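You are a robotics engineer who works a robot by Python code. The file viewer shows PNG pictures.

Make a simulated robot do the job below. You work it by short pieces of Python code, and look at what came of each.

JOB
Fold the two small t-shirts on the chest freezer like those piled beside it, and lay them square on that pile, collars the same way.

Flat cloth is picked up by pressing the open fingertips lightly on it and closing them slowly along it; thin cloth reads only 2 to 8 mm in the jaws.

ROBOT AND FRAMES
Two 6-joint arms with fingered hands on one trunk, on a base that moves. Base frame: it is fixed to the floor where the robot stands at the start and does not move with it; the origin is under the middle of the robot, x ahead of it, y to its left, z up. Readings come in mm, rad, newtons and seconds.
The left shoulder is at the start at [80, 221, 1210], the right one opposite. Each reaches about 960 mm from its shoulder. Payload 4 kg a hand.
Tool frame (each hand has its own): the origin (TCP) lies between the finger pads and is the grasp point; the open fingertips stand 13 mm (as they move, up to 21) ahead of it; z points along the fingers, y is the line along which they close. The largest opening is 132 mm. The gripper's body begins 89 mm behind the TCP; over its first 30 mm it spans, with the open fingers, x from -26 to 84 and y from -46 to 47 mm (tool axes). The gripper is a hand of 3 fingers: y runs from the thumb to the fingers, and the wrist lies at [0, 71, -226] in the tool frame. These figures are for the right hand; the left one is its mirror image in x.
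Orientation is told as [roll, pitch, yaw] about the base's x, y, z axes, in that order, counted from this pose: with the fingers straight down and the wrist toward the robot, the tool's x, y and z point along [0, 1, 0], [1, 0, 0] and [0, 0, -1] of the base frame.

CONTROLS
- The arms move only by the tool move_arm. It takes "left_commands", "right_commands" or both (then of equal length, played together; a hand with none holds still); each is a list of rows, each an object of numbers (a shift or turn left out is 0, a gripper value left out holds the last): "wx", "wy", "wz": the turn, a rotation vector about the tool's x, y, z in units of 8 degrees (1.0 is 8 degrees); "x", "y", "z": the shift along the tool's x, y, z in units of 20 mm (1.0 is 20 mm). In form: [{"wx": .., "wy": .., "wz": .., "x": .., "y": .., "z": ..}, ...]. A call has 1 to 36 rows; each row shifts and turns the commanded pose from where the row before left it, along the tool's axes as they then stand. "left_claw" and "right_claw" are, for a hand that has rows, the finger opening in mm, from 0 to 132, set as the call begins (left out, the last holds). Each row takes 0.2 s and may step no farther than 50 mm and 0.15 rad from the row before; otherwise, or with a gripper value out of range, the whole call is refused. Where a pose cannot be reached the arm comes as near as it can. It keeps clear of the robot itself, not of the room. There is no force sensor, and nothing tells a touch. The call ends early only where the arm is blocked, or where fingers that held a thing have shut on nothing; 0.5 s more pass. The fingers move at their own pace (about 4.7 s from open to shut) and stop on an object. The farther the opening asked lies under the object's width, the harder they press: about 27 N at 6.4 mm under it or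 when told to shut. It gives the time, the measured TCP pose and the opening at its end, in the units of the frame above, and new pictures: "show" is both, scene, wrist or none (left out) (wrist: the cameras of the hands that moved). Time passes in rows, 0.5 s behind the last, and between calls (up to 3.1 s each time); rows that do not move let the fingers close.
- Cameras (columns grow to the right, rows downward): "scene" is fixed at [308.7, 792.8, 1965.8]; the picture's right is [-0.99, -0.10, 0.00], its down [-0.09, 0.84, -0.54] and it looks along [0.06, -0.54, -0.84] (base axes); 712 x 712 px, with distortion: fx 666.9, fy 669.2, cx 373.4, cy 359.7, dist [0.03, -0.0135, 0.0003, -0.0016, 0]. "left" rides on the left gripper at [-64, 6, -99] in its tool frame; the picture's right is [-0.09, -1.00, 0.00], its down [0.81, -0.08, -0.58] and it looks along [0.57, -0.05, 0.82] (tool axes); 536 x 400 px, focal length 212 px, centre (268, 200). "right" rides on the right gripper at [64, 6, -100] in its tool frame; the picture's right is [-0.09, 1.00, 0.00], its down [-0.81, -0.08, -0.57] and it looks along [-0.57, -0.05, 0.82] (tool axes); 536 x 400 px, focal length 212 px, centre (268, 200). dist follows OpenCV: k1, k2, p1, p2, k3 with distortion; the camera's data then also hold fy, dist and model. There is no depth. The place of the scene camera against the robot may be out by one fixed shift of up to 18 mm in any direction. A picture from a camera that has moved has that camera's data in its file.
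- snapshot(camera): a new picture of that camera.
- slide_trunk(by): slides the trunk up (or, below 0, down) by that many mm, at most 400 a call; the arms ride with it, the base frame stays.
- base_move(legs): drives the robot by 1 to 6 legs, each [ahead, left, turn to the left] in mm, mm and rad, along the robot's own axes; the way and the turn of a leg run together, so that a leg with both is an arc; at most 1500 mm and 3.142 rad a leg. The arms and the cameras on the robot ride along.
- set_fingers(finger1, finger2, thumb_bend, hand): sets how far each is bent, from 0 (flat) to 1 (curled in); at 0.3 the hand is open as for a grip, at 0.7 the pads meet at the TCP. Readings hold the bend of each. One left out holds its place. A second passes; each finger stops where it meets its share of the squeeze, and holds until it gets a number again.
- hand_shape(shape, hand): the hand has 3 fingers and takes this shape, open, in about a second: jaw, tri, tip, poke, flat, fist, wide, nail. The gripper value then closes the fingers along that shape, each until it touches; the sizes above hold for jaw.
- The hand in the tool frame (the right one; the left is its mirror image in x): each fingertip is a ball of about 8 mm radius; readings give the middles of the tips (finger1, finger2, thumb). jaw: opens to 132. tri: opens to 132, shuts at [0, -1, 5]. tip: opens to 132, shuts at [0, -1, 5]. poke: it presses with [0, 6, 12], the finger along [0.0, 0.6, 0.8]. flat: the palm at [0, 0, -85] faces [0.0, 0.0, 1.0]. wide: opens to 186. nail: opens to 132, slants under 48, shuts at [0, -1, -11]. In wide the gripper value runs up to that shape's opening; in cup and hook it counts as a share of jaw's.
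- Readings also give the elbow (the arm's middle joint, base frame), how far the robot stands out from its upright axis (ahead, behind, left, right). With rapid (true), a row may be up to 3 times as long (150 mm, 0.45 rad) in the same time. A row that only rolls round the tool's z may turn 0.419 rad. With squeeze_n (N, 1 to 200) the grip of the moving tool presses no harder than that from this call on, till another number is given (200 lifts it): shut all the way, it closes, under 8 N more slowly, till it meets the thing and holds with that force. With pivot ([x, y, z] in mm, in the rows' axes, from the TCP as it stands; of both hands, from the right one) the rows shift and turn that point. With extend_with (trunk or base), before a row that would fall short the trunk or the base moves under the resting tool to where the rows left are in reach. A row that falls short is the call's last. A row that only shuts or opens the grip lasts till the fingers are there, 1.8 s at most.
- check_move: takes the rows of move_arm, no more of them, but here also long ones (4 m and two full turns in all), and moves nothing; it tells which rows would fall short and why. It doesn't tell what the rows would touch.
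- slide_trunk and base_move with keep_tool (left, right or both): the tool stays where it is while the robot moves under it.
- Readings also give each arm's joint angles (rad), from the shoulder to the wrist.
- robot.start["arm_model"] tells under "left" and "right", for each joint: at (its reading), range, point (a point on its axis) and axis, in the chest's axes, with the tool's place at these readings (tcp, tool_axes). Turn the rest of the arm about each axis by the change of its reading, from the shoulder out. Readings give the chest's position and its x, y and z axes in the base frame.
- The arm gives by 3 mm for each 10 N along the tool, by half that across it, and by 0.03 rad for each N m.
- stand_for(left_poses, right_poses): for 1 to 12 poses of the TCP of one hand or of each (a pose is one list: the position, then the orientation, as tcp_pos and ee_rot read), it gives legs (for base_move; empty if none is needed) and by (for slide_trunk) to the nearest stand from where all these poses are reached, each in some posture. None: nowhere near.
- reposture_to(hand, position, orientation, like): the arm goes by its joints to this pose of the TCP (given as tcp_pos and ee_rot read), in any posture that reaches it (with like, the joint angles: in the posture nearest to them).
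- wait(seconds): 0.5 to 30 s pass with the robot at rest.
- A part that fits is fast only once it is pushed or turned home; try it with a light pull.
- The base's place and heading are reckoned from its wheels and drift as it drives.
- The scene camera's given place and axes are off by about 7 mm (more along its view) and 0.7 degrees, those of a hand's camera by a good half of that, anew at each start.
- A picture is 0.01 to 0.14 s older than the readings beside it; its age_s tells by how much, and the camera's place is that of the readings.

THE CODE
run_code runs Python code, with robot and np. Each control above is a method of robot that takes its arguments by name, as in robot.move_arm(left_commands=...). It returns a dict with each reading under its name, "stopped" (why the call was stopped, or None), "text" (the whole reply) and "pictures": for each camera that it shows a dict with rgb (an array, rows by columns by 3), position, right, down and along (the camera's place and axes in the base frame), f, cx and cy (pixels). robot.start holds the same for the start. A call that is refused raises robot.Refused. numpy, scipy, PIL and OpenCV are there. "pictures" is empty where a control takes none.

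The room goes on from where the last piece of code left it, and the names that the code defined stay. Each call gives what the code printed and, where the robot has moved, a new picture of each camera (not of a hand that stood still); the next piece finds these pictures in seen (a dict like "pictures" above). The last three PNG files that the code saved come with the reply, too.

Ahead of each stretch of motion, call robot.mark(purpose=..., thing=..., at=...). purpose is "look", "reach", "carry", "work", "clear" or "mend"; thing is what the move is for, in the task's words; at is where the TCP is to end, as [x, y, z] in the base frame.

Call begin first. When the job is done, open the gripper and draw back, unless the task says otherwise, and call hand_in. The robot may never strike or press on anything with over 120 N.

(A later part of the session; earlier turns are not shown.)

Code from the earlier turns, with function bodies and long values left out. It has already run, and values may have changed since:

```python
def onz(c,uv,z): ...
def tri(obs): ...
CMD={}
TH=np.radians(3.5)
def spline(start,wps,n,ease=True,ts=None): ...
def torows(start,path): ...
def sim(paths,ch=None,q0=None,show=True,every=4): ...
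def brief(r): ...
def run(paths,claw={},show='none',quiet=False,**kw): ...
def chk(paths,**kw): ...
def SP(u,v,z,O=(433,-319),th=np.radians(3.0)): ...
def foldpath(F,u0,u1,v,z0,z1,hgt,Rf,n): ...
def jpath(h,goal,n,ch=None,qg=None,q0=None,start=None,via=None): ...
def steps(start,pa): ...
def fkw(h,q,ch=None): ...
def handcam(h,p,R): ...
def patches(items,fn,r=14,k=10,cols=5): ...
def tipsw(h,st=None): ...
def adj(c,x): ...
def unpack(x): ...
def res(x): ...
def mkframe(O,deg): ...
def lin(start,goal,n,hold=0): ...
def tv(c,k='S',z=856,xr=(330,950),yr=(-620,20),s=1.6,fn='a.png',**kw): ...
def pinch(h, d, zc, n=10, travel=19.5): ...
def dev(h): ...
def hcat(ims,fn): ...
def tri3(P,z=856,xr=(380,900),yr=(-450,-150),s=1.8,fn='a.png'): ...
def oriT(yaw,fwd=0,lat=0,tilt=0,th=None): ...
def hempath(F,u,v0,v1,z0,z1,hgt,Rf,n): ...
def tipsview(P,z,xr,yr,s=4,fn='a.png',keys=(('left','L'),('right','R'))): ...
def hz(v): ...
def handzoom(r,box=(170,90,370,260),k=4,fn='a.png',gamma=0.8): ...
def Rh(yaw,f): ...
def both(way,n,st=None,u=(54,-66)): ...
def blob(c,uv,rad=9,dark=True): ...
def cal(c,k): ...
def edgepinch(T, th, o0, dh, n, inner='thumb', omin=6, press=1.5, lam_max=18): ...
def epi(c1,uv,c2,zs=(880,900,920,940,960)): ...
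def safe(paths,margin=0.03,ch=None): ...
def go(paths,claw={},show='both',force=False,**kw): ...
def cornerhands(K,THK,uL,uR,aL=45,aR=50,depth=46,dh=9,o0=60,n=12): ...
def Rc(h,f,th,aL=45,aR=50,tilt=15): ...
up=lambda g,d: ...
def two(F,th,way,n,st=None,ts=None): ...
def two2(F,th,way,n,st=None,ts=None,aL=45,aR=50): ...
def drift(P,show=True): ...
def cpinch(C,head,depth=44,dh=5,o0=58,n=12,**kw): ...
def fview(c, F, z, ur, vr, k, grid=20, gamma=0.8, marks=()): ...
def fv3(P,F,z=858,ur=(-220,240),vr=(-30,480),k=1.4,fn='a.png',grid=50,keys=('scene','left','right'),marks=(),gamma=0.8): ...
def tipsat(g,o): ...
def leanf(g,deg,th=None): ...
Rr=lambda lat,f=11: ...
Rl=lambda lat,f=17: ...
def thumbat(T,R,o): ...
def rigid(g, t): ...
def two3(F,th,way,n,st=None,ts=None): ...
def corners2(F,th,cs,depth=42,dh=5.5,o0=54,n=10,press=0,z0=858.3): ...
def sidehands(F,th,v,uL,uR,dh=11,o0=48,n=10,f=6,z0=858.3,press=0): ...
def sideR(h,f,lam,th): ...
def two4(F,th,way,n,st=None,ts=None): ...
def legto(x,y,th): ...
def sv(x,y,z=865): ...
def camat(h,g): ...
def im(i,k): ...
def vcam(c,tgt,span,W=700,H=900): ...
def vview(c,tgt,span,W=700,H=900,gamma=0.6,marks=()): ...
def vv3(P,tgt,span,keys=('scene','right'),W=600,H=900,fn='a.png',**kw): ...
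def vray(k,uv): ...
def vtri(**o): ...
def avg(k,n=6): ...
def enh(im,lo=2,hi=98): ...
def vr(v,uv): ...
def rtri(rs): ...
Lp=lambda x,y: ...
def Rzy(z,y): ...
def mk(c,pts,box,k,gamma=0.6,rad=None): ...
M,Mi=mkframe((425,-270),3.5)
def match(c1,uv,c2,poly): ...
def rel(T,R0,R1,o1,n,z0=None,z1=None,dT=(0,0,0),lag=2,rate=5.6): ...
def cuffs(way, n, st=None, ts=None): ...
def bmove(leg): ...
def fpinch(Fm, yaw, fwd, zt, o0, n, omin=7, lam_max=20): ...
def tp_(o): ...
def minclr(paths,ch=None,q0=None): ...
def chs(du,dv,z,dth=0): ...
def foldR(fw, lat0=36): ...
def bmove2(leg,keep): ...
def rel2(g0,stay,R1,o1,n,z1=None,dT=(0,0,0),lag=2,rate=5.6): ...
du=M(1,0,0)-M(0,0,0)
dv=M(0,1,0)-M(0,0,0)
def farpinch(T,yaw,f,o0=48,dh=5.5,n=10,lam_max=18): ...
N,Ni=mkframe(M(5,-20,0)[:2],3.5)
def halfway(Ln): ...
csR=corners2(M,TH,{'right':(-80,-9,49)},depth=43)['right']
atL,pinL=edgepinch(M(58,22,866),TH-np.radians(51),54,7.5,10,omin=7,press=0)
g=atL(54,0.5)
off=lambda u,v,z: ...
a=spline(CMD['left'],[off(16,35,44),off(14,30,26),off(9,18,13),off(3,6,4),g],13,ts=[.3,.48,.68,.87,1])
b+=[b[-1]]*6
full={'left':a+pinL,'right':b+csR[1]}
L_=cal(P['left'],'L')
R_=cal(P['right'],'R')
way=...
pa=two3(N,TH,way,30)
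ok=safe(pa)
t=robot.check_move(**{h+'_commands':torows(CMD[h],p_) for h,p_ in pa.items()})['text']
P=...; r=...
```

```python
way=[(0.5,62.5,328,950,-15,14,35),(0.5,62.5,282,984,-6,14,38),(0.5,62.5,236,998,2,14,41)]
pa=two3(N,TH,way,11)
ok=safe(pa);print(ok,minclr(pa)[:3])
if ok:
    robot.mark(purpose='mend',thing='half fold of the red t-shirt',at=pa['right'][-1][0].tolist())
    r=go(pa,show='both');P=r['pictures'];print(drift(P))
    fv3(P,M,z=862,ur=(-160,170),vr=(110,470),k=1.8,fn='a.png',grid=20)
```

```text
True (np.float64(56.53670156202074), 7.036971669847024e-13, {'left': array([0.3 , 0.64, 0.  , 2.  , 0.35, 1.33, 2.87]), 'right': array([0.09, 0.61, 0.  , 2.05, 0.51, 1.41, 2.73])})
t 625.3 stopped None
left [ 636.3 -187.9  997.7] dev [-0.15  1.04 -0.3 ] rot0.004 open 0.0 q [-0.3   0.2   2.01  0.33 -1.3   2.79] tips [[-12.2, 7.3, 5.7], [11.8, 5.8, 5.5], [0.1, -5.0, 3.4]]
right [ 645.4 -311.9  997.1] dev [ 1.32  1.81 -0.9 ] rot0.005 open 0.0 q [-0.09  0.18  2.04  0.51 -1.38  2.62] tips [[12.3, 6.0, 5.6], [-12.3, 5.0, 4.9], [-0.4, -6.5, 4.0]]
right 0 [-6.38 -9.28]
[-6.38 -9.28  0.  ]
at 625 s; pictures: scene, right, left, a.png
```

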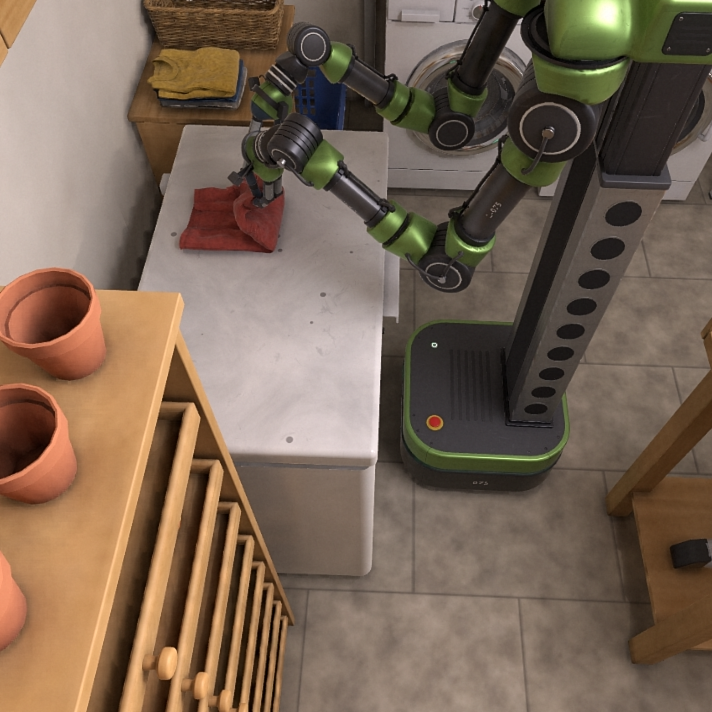

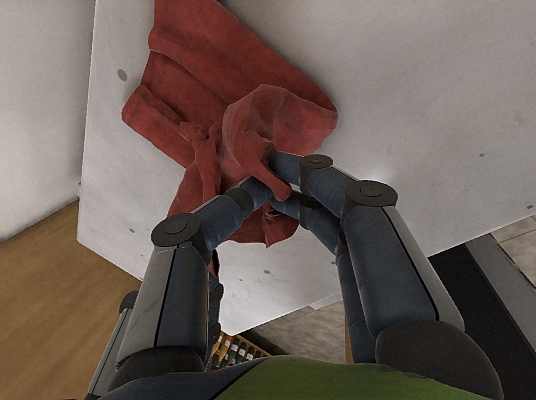

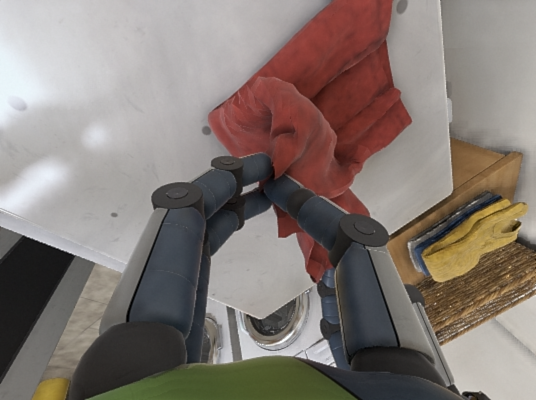

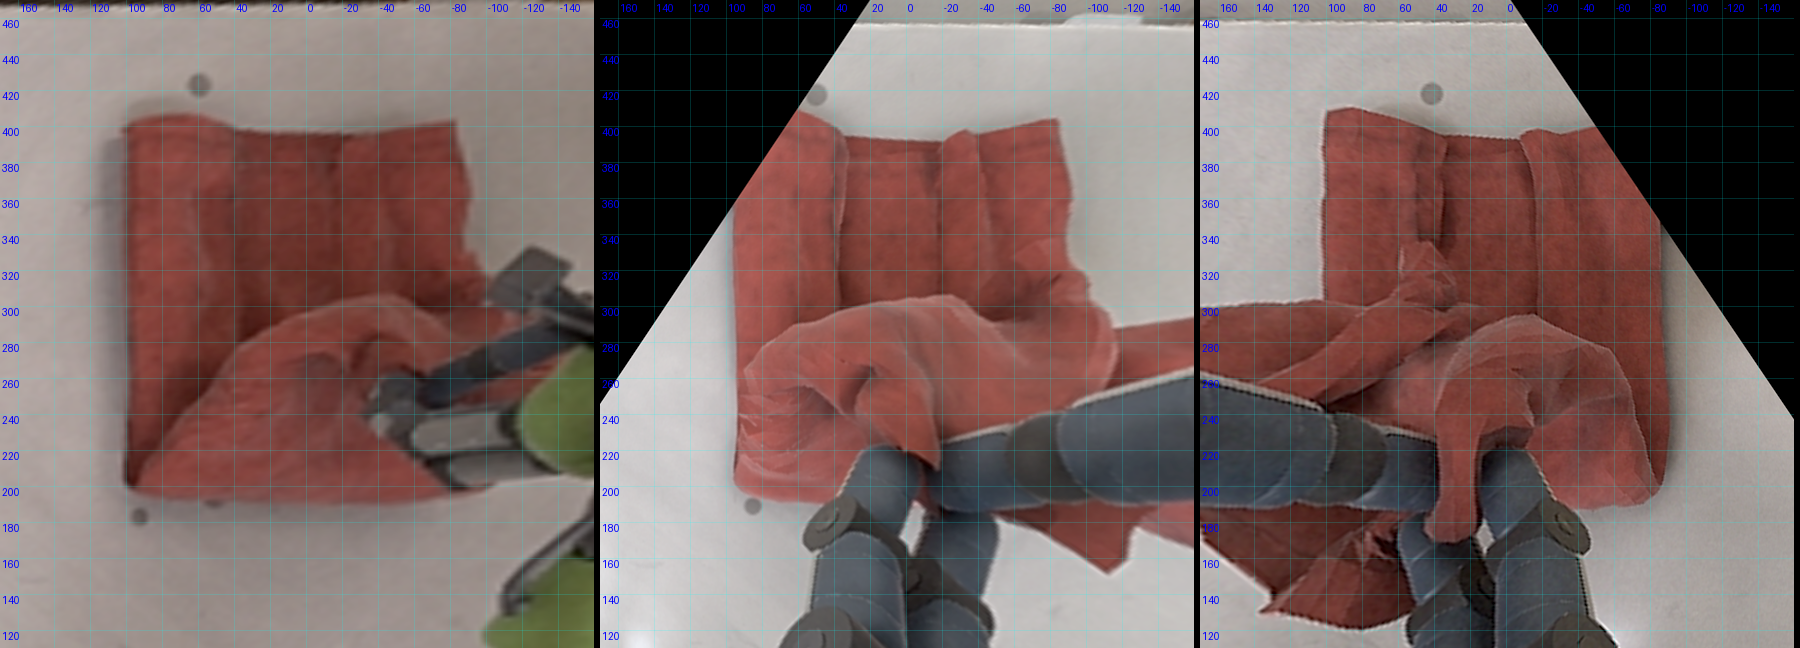

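```python
way=[(0.5,62.5,268,975,-6,14,38),(0.5,62.5,302,942,-15,14,35),(0.5,62.5,327,908,-23,12,33)]
pa=two3(N,TH,way,12)
ok=safe(pa);print(ok,minclr(pa)[:3])
if ok:
    robot.mark(purpose='work',thing='collar half of the red t-shirt',at=pa['right'][-1][0].tolist())
    r=go(pa,show='both');P=r['pictures'];print(drift(P))
    fv3(P,M,z=868,ur=(-160,170),vr=(110,470),k=1.8,fn='a.png',grid=20)
    S_=cal(avg('scene',4),'S');mk(S_,[],(160,160,310,280),6,0.6).save('b.png')
```

```text
True (np.float64(53.91210098417193), 1.8596544348375494e-12, {'left': array([0.29, 0.62, 0.  , 1.97, 0.35, 1.32, 2.9 ]), 'right': array([0.09, 0.59, 0.  , 2.01, 0.51, 1.41, 2.76])})
t 628.3 stopped None
left [ 726.7 -182.8  907.9] dev [-0.58  0.58 -0.1 ] rot0.006 open 0.0 q [-0.23  0.6   1.2   0.34 -1.3   2.91] tips [[-12.2, 7.3, 5.7], [11.8, 5.8, 5.5], [0.1, -5.0, 3.4]]
right [ 736.1 -306.7  907. ] dev [ 1.19  1.45 -1.  ] rot0.002 open 0.0 q [-0.1   0.58  1.24  0.41 -1.38  2.76] tips [[12.3, 6.0, 5.6], [-12.3, 5.0, 4.9], [-0.4, -6.5, 4.0]]
left 0 [ -1.59 -11.58]
right 0 [-3.77 -7.04]
[-2.68 -9.31  0.  ]
at 628 s; pictures: scene, right, left, a.png, b.png
```

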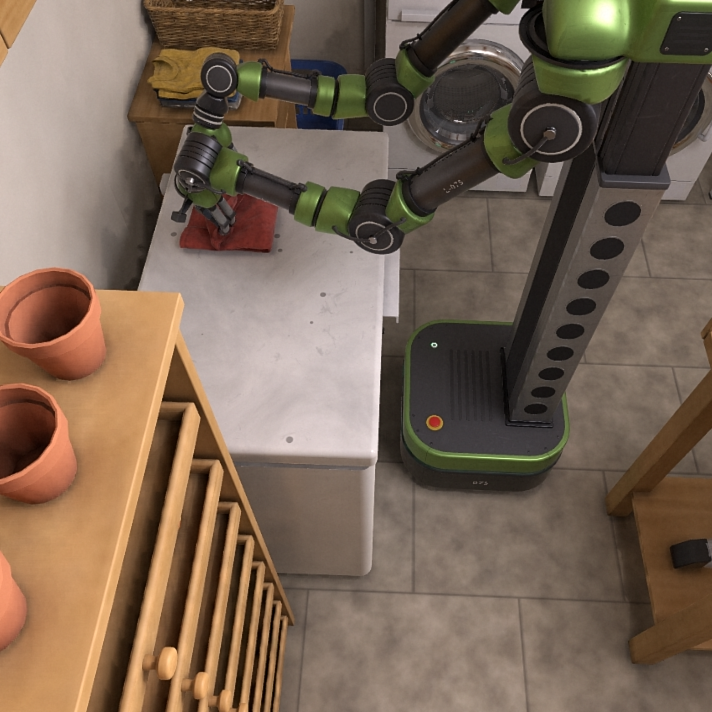

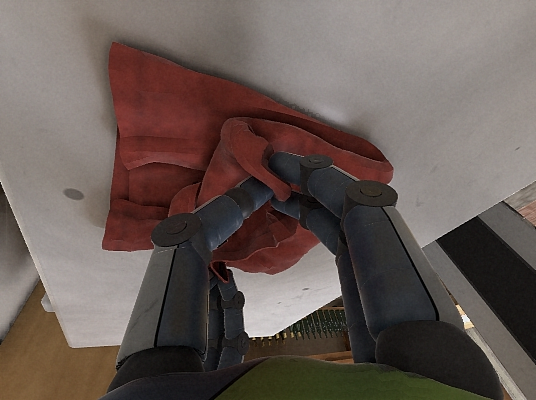

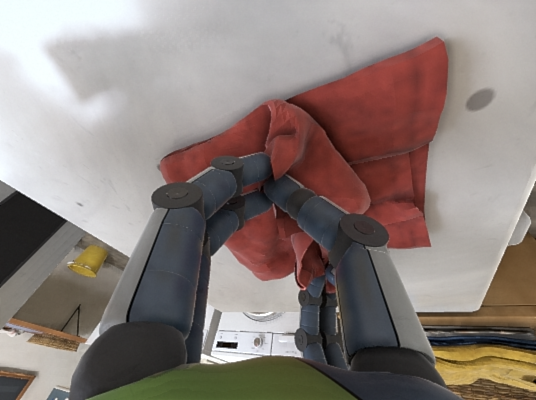

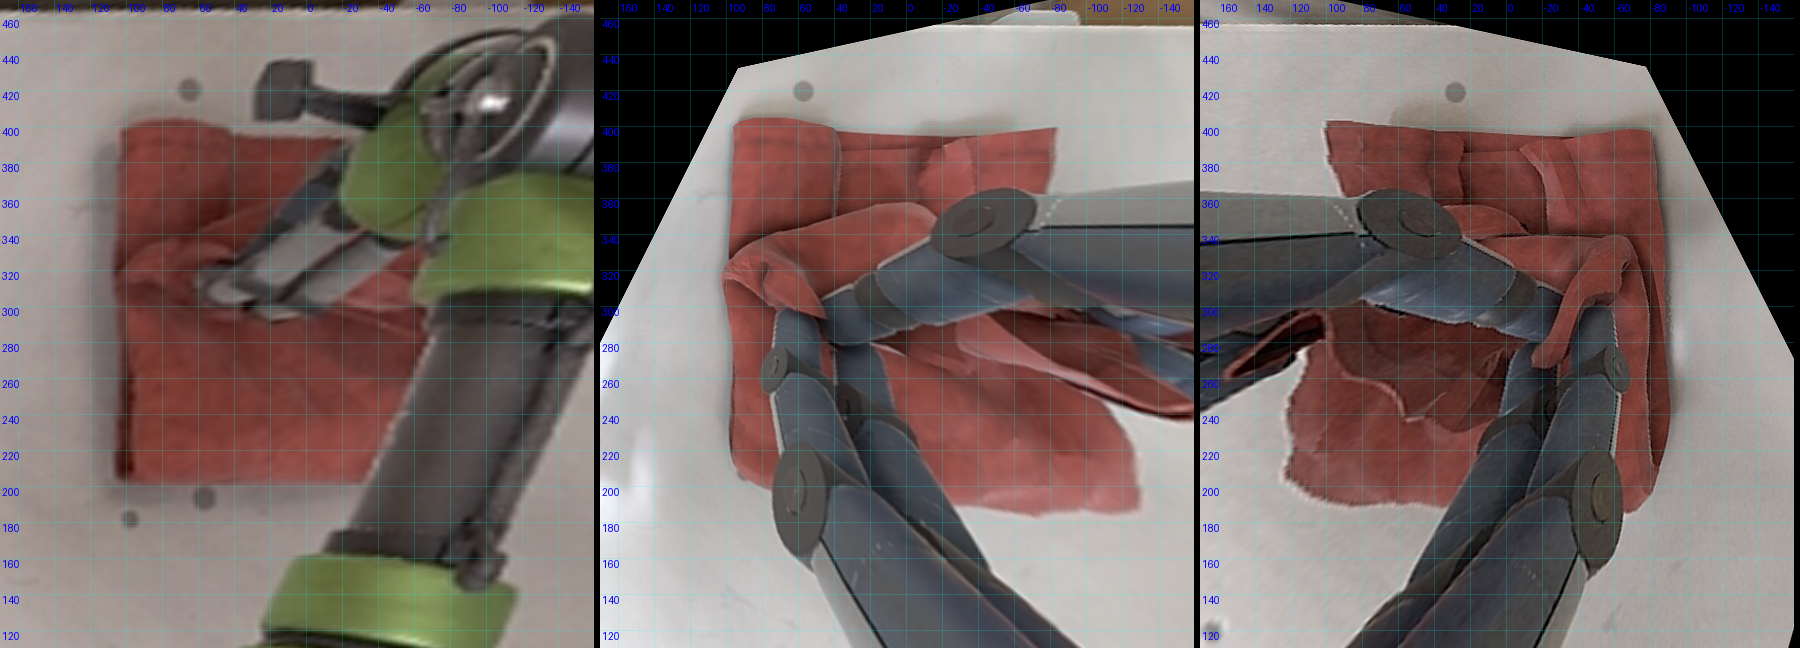

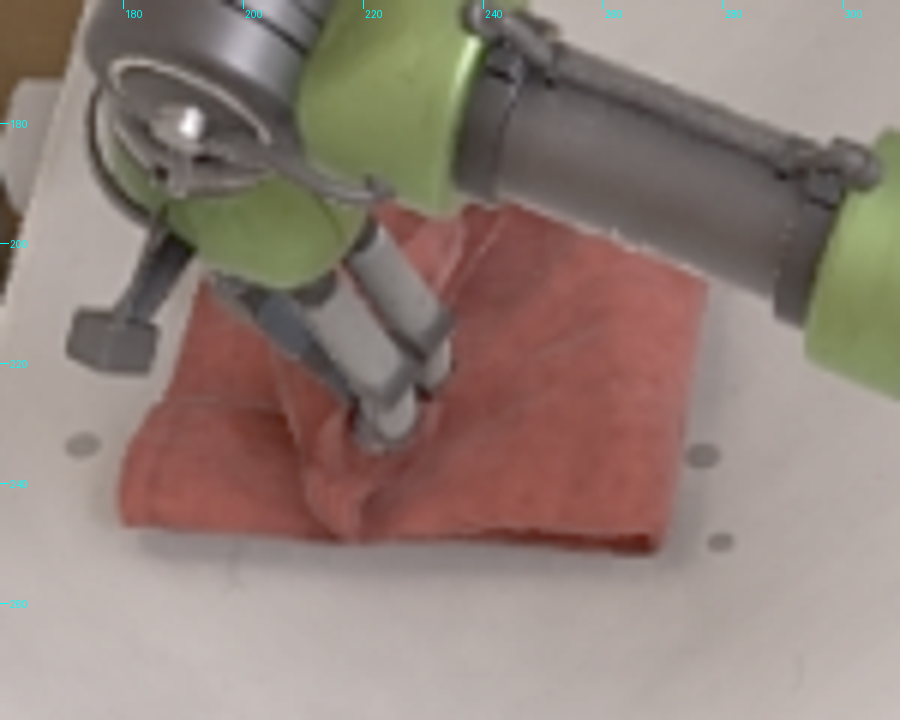

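```python
way=[(0.5,62.5,331,906,-15,8,33),(0.5,62,347,903,-7,4,32),(0.5,61,374,899,0,2,31),(0.5,60,402,900,5,4,31),(0.5,59,432,901,10,5,31)]
pa={h:[] for h in('left','right')}
p1=two3(N,TH,way[:1],6)
p2=two3(N,TH,way[1:],14,st={h:v[-1] for h,v in p1.items()})
pa={h:p1[h]+p2[h] for h in p1}
sim(pa,every=4);ok=safe(pa)
t=robot.check_move(**{h+'_commands':torows(CMD[h],p_) for h,p_ in pa.items()})['text'];print(ok,t[:100],minclr(pa)[:3])
if ok and t.startswith('every'):
    robot.mark(purpose='work',thing='collar of the red t-shirt',at=pa['right'][-1][0].tolist())
    r=go(pa,{'left':32,'right':32},show='both');P=r['pictures'];print(drift(P))
    fv3(P,M,z=875,ur=(-160,170),vr=(130,490),k=1.8,fn='a.png',grid=20)
```

```text
0 | l [ 728 -183  908] q[-0.24  0.61  1.18  0.34 -1.29  2.9 ] e0 dq0.02 freezer117 | r [ 735 -308  908] q[-0.09  0.58  1.24  0.41 -1.37  2.75] e0 dq0.01 freezer117  self53 
 4 | l [ 731 -183  906] q[-0.25  0.58  1.22  0.31 -1.26  2.88] e0 dq0.01 freezer117 | r [ 738 -308  906] q[-0.11  0.55  1.29  0.38 -1.34  2.73] e0 dq0.01 freezer117  self47 
 8 | l [ 742 -183  904] q[-0.27  0.58  1.23  0.25 -1.2   2.87] e0 dq0.02 freezer115 | r [ 750 -307  904] q[-0.12  0.53  1.3   0.34 -1.27  2.72] e0 dq0.02 freezer115  self39 
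12 | l [ 779 -182  899] q[-0.28  0.6   1.16  0.2  -1.03  2.85] e0 dq0.05 freezer111 | r [ 786 -303  899] q[-0.13  0.55  1.24  0.31 -1.1   2.68] e0 dq0.05 freezer111  self30 
16 | l [ 812 -181  900] q[-0.27  0.61  1.11  0.21 -0.86  2.79] e0 dq0.04 freezer110 | r [ 820 -300  900] q[-0.13  0.56  1.19  0.35 -0.94  2.61] e0 dq0.04 freezer110  self32 
19 | l [ 832 -180  901] q[-0.27  0.63  1.05  0.22 -0.77  2.76] e0 dq0.03 freezer109 | r [ 839 -298  901] q[-0.13  0.58  1.14  0.38 -0.85  2.56] e0 dq0.02 freezer109  self32 
True every row is in reach
left fingertips at the last pose, as now bent (base frame): [[833.0, -165.0, 8 (np.float64(30.219634691844504), 1.5062677471545044e-10, {'left': array([0.28, 0.63, 0.  , 1.23, 0.34, 1.29, 2.9 ]), 'right': array([0.13, 0.58, 0.  , 1.3 , 0.41, 1.37, 2.75])})
t 632.9 stopped None
left [ 831.8 -179.2  900.3] dev [-0.49  1.27 -0.7 ] rot0.005 open 33.3 q [-0.27  0.62  1.08  0.21 -0.78  2.77] tips [[-12.6, 25.3, 5.3], [11.8, 24.6, 4.7], [1.0, -25.1, 3.1]]
right [ 840.6 -296.7  899.8] dev [ 1.1   1.55 -1.2 ] rot0.003 open 32.6 q [-0.13  0.58  1.14  0.37 -0.85  2.56] tips [[12.2, 25.2, 5.3], [-12.1, 24.1, 5.5], [-0.1, -25.2, 4.0]]
right 2 [ 4.26 -5.55]
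right 3 [-8.54 12.22]
[-2.14  3.33  0.  ]
at 633 s; pictures: scene, right, left, a.png
```

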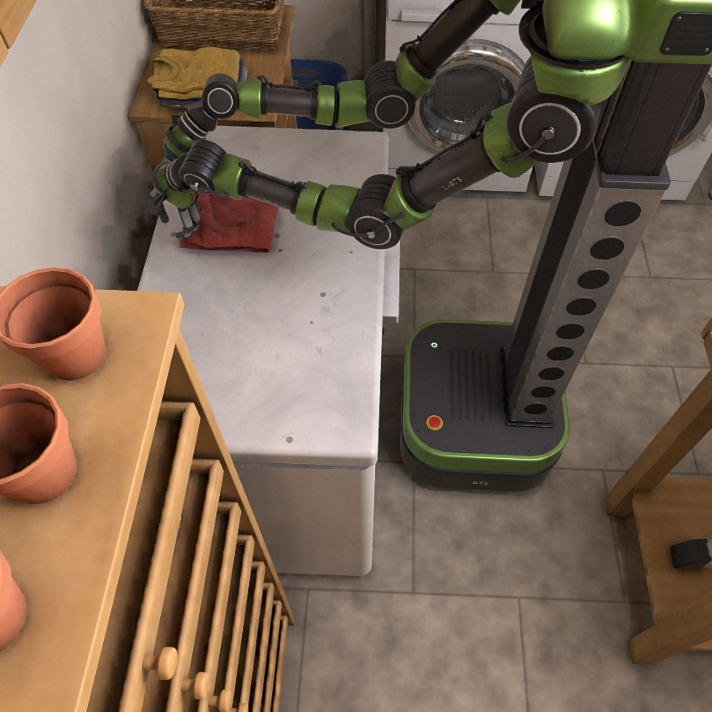

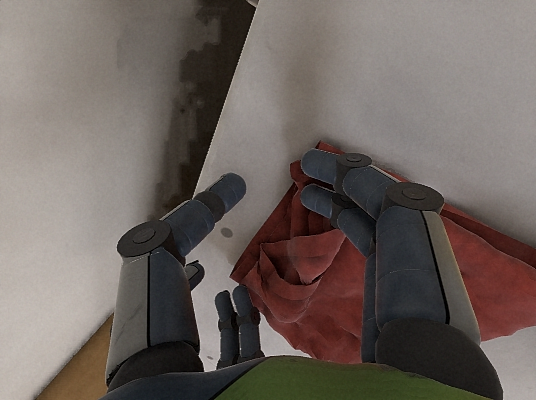

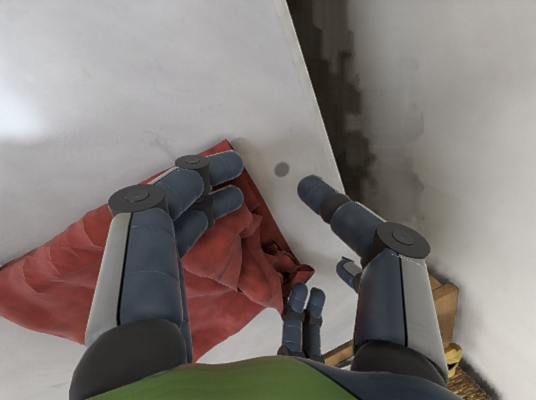

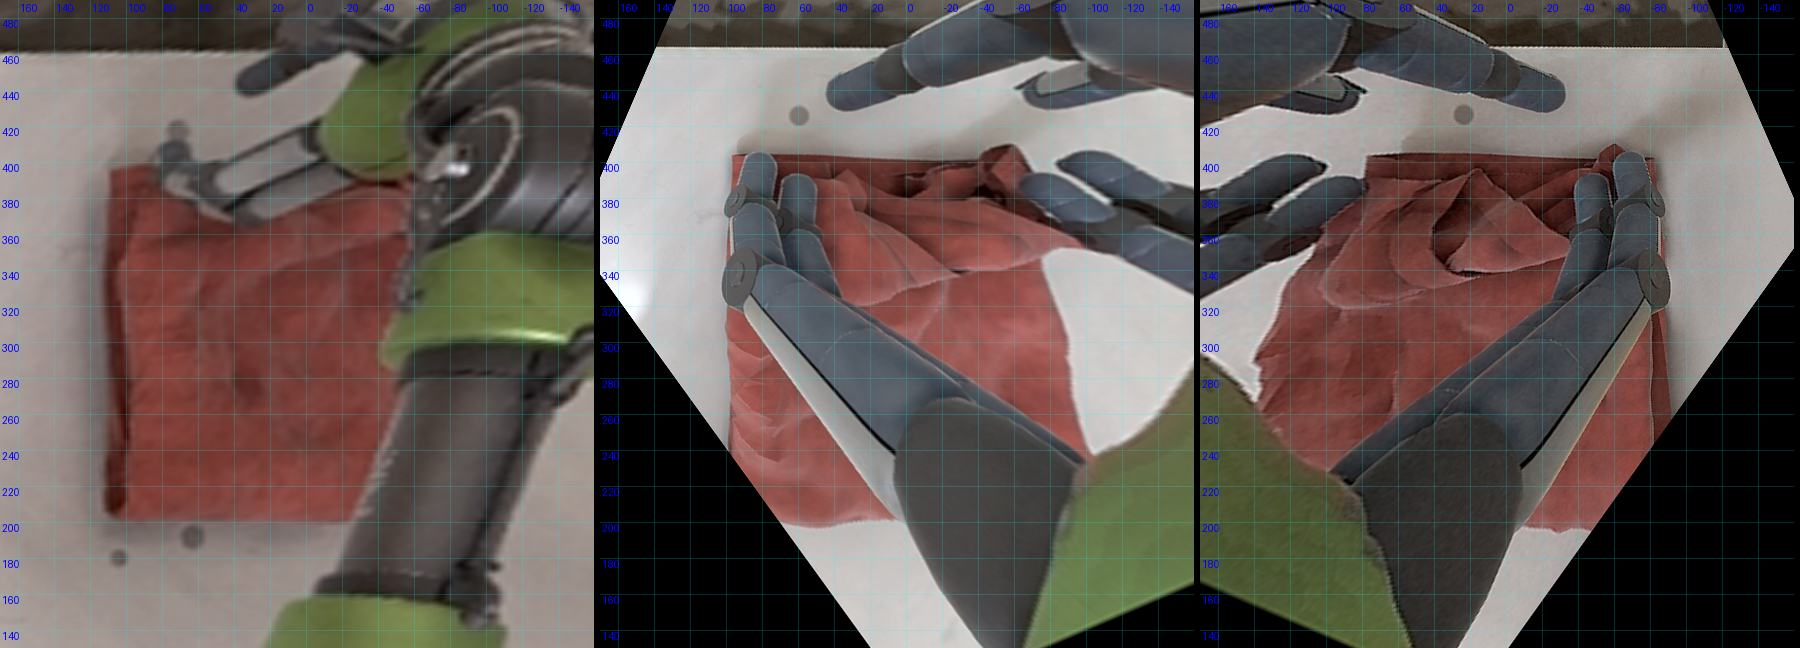

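```python
L_=cal(avg('left',5),'L');R_=cal(avg('right',5),'R');S_=cal(avg('scene',5),'S')
hcat([mk(L_,[],(150,130,350,340),4.2,0.6),mk(R_,[],(205,130,405,340),4.2,0.5)],'a.png')
mk(S_,[],(165,165,295,265),8,0.6).save('b.png')
print(Mi(L_['position']),L_['position'][2],Mi(R_['position']))
```

```text
[129.49 412.74] 1006.7973355968377 [-113.16  417.44]
at 633 s; pictures: a.png, b.png
```

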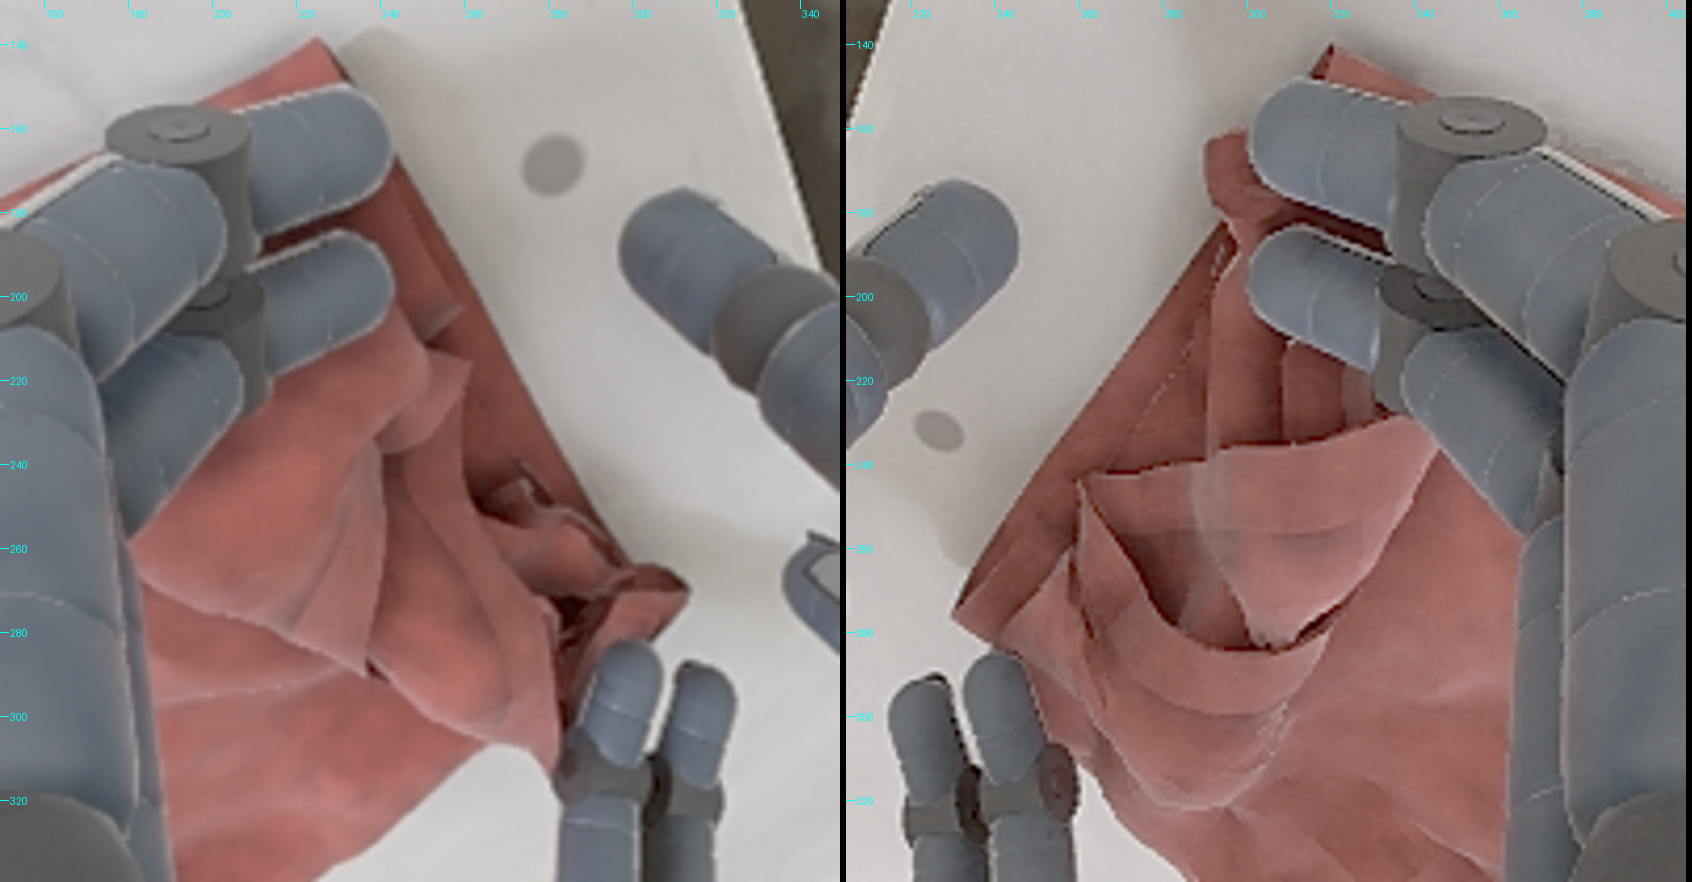

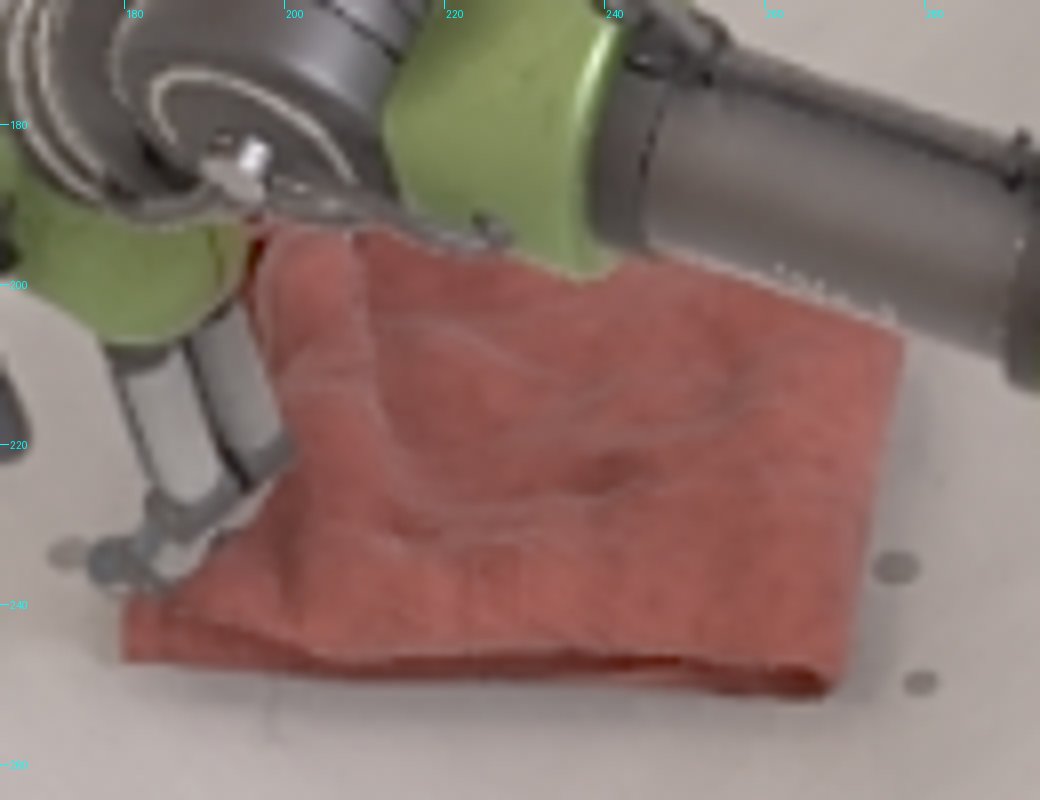

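```python
for nm,l,r_ in(('left neck',(262,216),(260,243)),('front mid',(237,289),(320,278)),('right neck',(283,310),(345,233)),('left fold',(181,260),(288,321)),('rcorner',(313,271),(290,164)),('hemL',(225,139),(230,277)),('x',(238,235),(260,275))):
    p_,e=tri([(L_,l),(R_,r_)]);print(nm,Mi(p_).round(),round(p_[2]),np.round(e,1))
def epi(c1,uv,c2,zs=(865,875,885,895,905,915,925)): return [onz(c1,uv,z) for z in zs]
A=epi(L_,(237,289),R_)+epi(L_,(283,310),R_)+epi(L_,(181,260),R_)
B=epi(R_,(303,283),L_)+epi(R_,(345,233),L_)+epi(R_,(290,322),L_)
hcat([mk(L_,B,(150,130,350,340),4.2,0.6,0.8),mk(R_,A,(205,130,405,340),4.2,0.5,0.8)],'a.png')
```

```text
left neck [ 25. 395.] 865 [0.3 0.3]
front mid [ -4. 349.] 895 [0.3 0.3]
right neck [-52. 366.] 902 [2.3 2.3]
left fold [ 53. 342.] 902 [0.5 0.5]
rcorner [-60. 409.] 875 [0.9 0.9]
hemL [ 93. 402.] 864 [0.6 0.6]
x [ 38. 379.] 887 [3.6 3.6]
at 633 s; pictures: a.png
```

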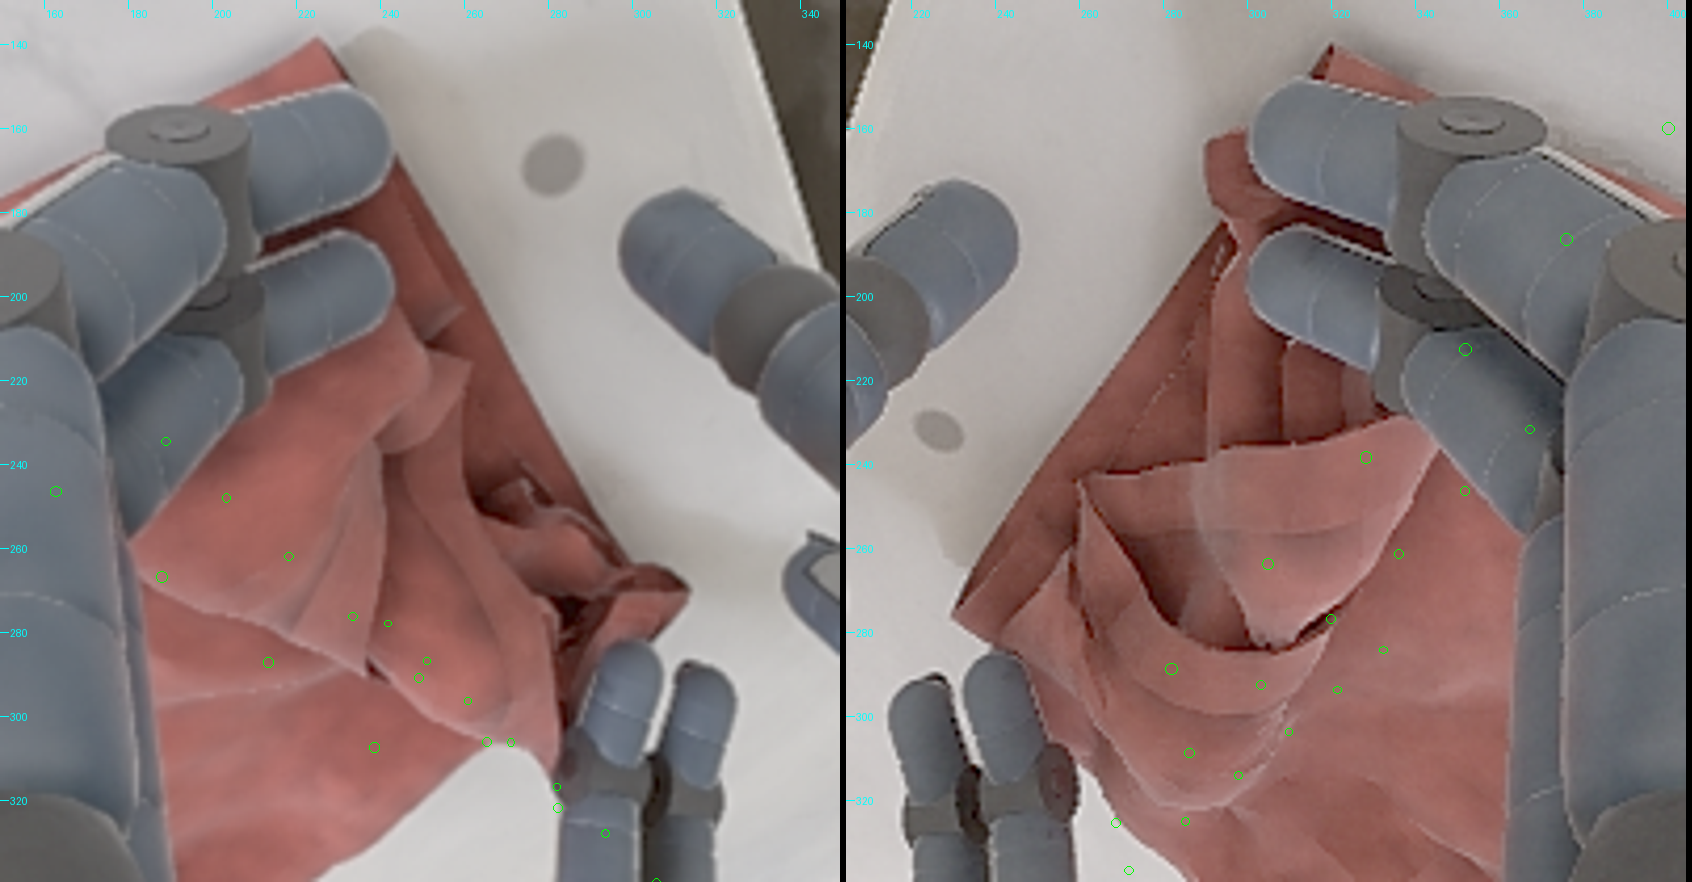

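```python
def sideg(h,u,v,z,f=8,lam=4): return (M(u,v,z),sideR(h,f,lam,TH))
pa={'left':spline(CMD['left'],[(M(70,408,930),Rc('left',10,TH,42,42,5)),(M(92,375,965),Rc('left',8,TH,75,75,10))],10),
    'right':spline(CMD['right'],[(M(-60,408,930),Rc('right',10,TH,42,42,5)),(M(-82,375,965),Rc('right',8,TH,75,75,10))],10)}
sim(pa,every=3);ok=safe(pa);print(ok)
if ok:
    robot.mark(purpose='clear',thing='collar of the red t-shirt',at=pa['right'][-1][0].tolist())
    r=go(pa,show='both');P={k:avg(k,4) for k in('scene','left','right')};print(drift(P))
    fv3(P,M,z=878,ur=(-130,140),vr=(180,450),k=2.3,fn='a.png',grid=20,gamma=0.65)
    L_=cal(P['left'],'L');R_=cal(P['right'],'R');S_=cal(P['scene'],'S')
```

```text
0 | l [ 832 -179  909] q[-0.26  0.63  1.08  0.27 -0.81  2.69] e0 dq0.08 freezer118 | r [ 839 -300  909] q[-0.12  0.58  1.15  0.42 -0.89  2.5 ] e0 dq0.06 freezer118  self36 
 3 | l [ 825 -172  939] q[-0.21  0.64  1.15  0.48 -0.99  2.39] e0 dq0.11 freezer147 | r [ 833 -309  939] q[-0.07  0.61  1.2   0.59 -1.09  2.24] e0 dq0.10 freezer147  self58 
 6 | l [ 809 -163  960] q[-0.15  0.65  1.19  0.69 -1.22  2.1 ] e0 dq0.08 freezer168 | r [ 819 -320  960] q[-0.01  0.64  1.21  0.77 -1.33  1.99] e0 dq0.08 freezer168  self91 
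 9 | l [ 794 -155  965] q[-0.12  0.66  1.2   0.79 -1.38  1.94] e0 dq0.04 freezer174 | r [ 804 -329  965] q[ 0.02  0.65  1.2   0.85 -1.49  1.83] e0 dq0.04 freezer174  self111 
True
t 636.0 stopped None
left [ 792.8 -153.7  964.3] dev [-0.88  1.58 -0.7 ] rot0.002 open 33.3 q [-0.12  0.65  1.23  0.79 -1.39  1.95] tips [[-12.6, 25.3, 5.3], [11.8, 24.6, 4.7], [1.0, -25.1, 3.1]]
right [ 805.5 -327.   964.5] dev [ 1.19  1.95 -0.5 ] rot0.003 open 32.6 q [ 0.02  0.66  1.21  0.85 -1.49  1.84] tips [[12.2, 25.2, 5.3], [-12.1, 24.1, 5.5], [-0.1, -25.2, 4.0]]
left 0 [-9.35 -9.64]
right 0 [ -9.88 -11.48]
[ -9.62 -10.56   0.  ]
at 636 s; pictures: scene, right, left, a.png
```

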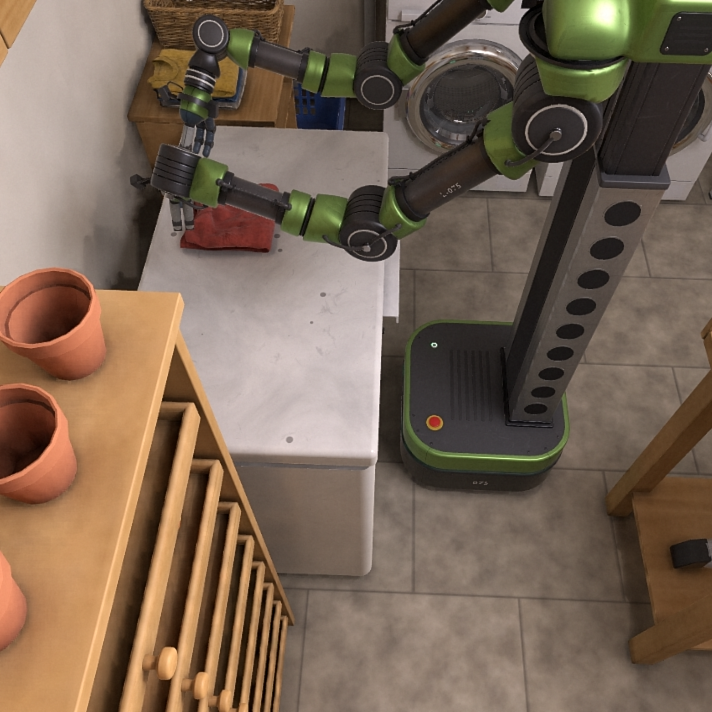

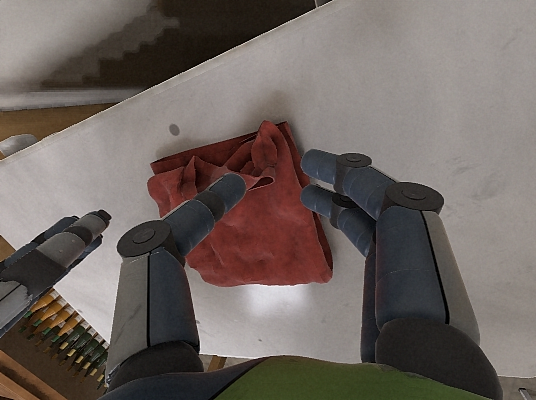

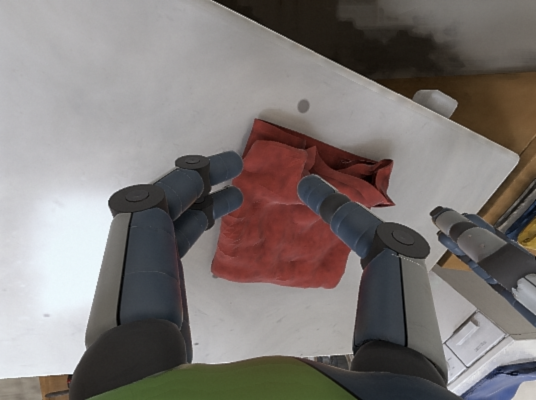

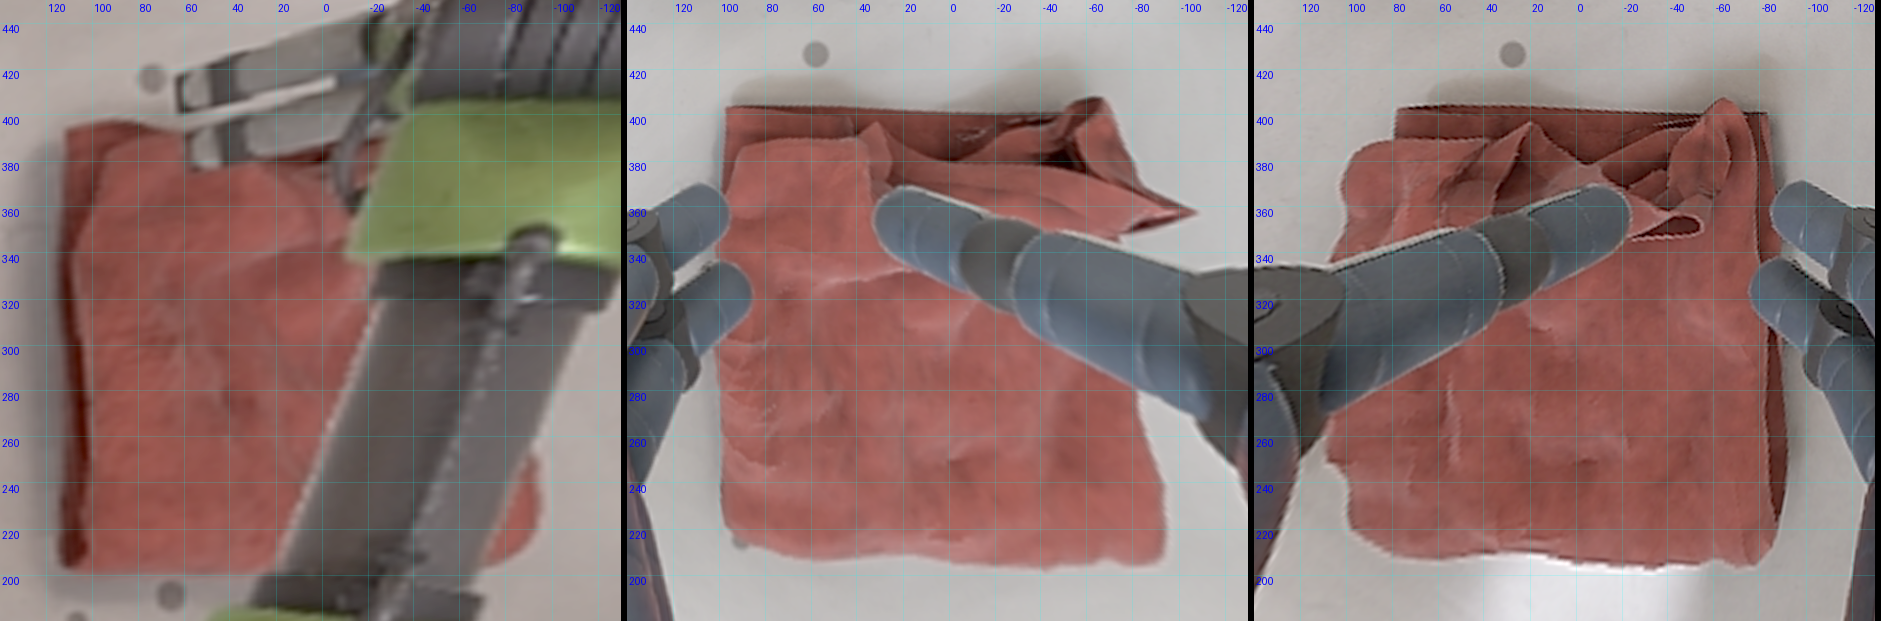

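```python
hcat([mk(L_,[],(225,105,405,265),5,0.6),mk(R_,[],(135,105,315,265),5,0.5)],'a.png')
for nm,l,r_ in(('left neck',(314,147),(193,156)),('right neck',(394,205),(274,180)),('rcorner',(391,160),(266,121))):
    p_,e=tri([(L_,l),(R_,r_)]);print(nm,Mi(p_).round(),round(p_[2]),np.round(e,1))
```

```text
left neck [ 27. 395.] 869 [0.5 0.5]
right neck [-66. 365.] 912 [2.3 2.3]
rcorner [-66. 407.] 877 [0.5 0.5]
at 636 s; pictures: a.png
```

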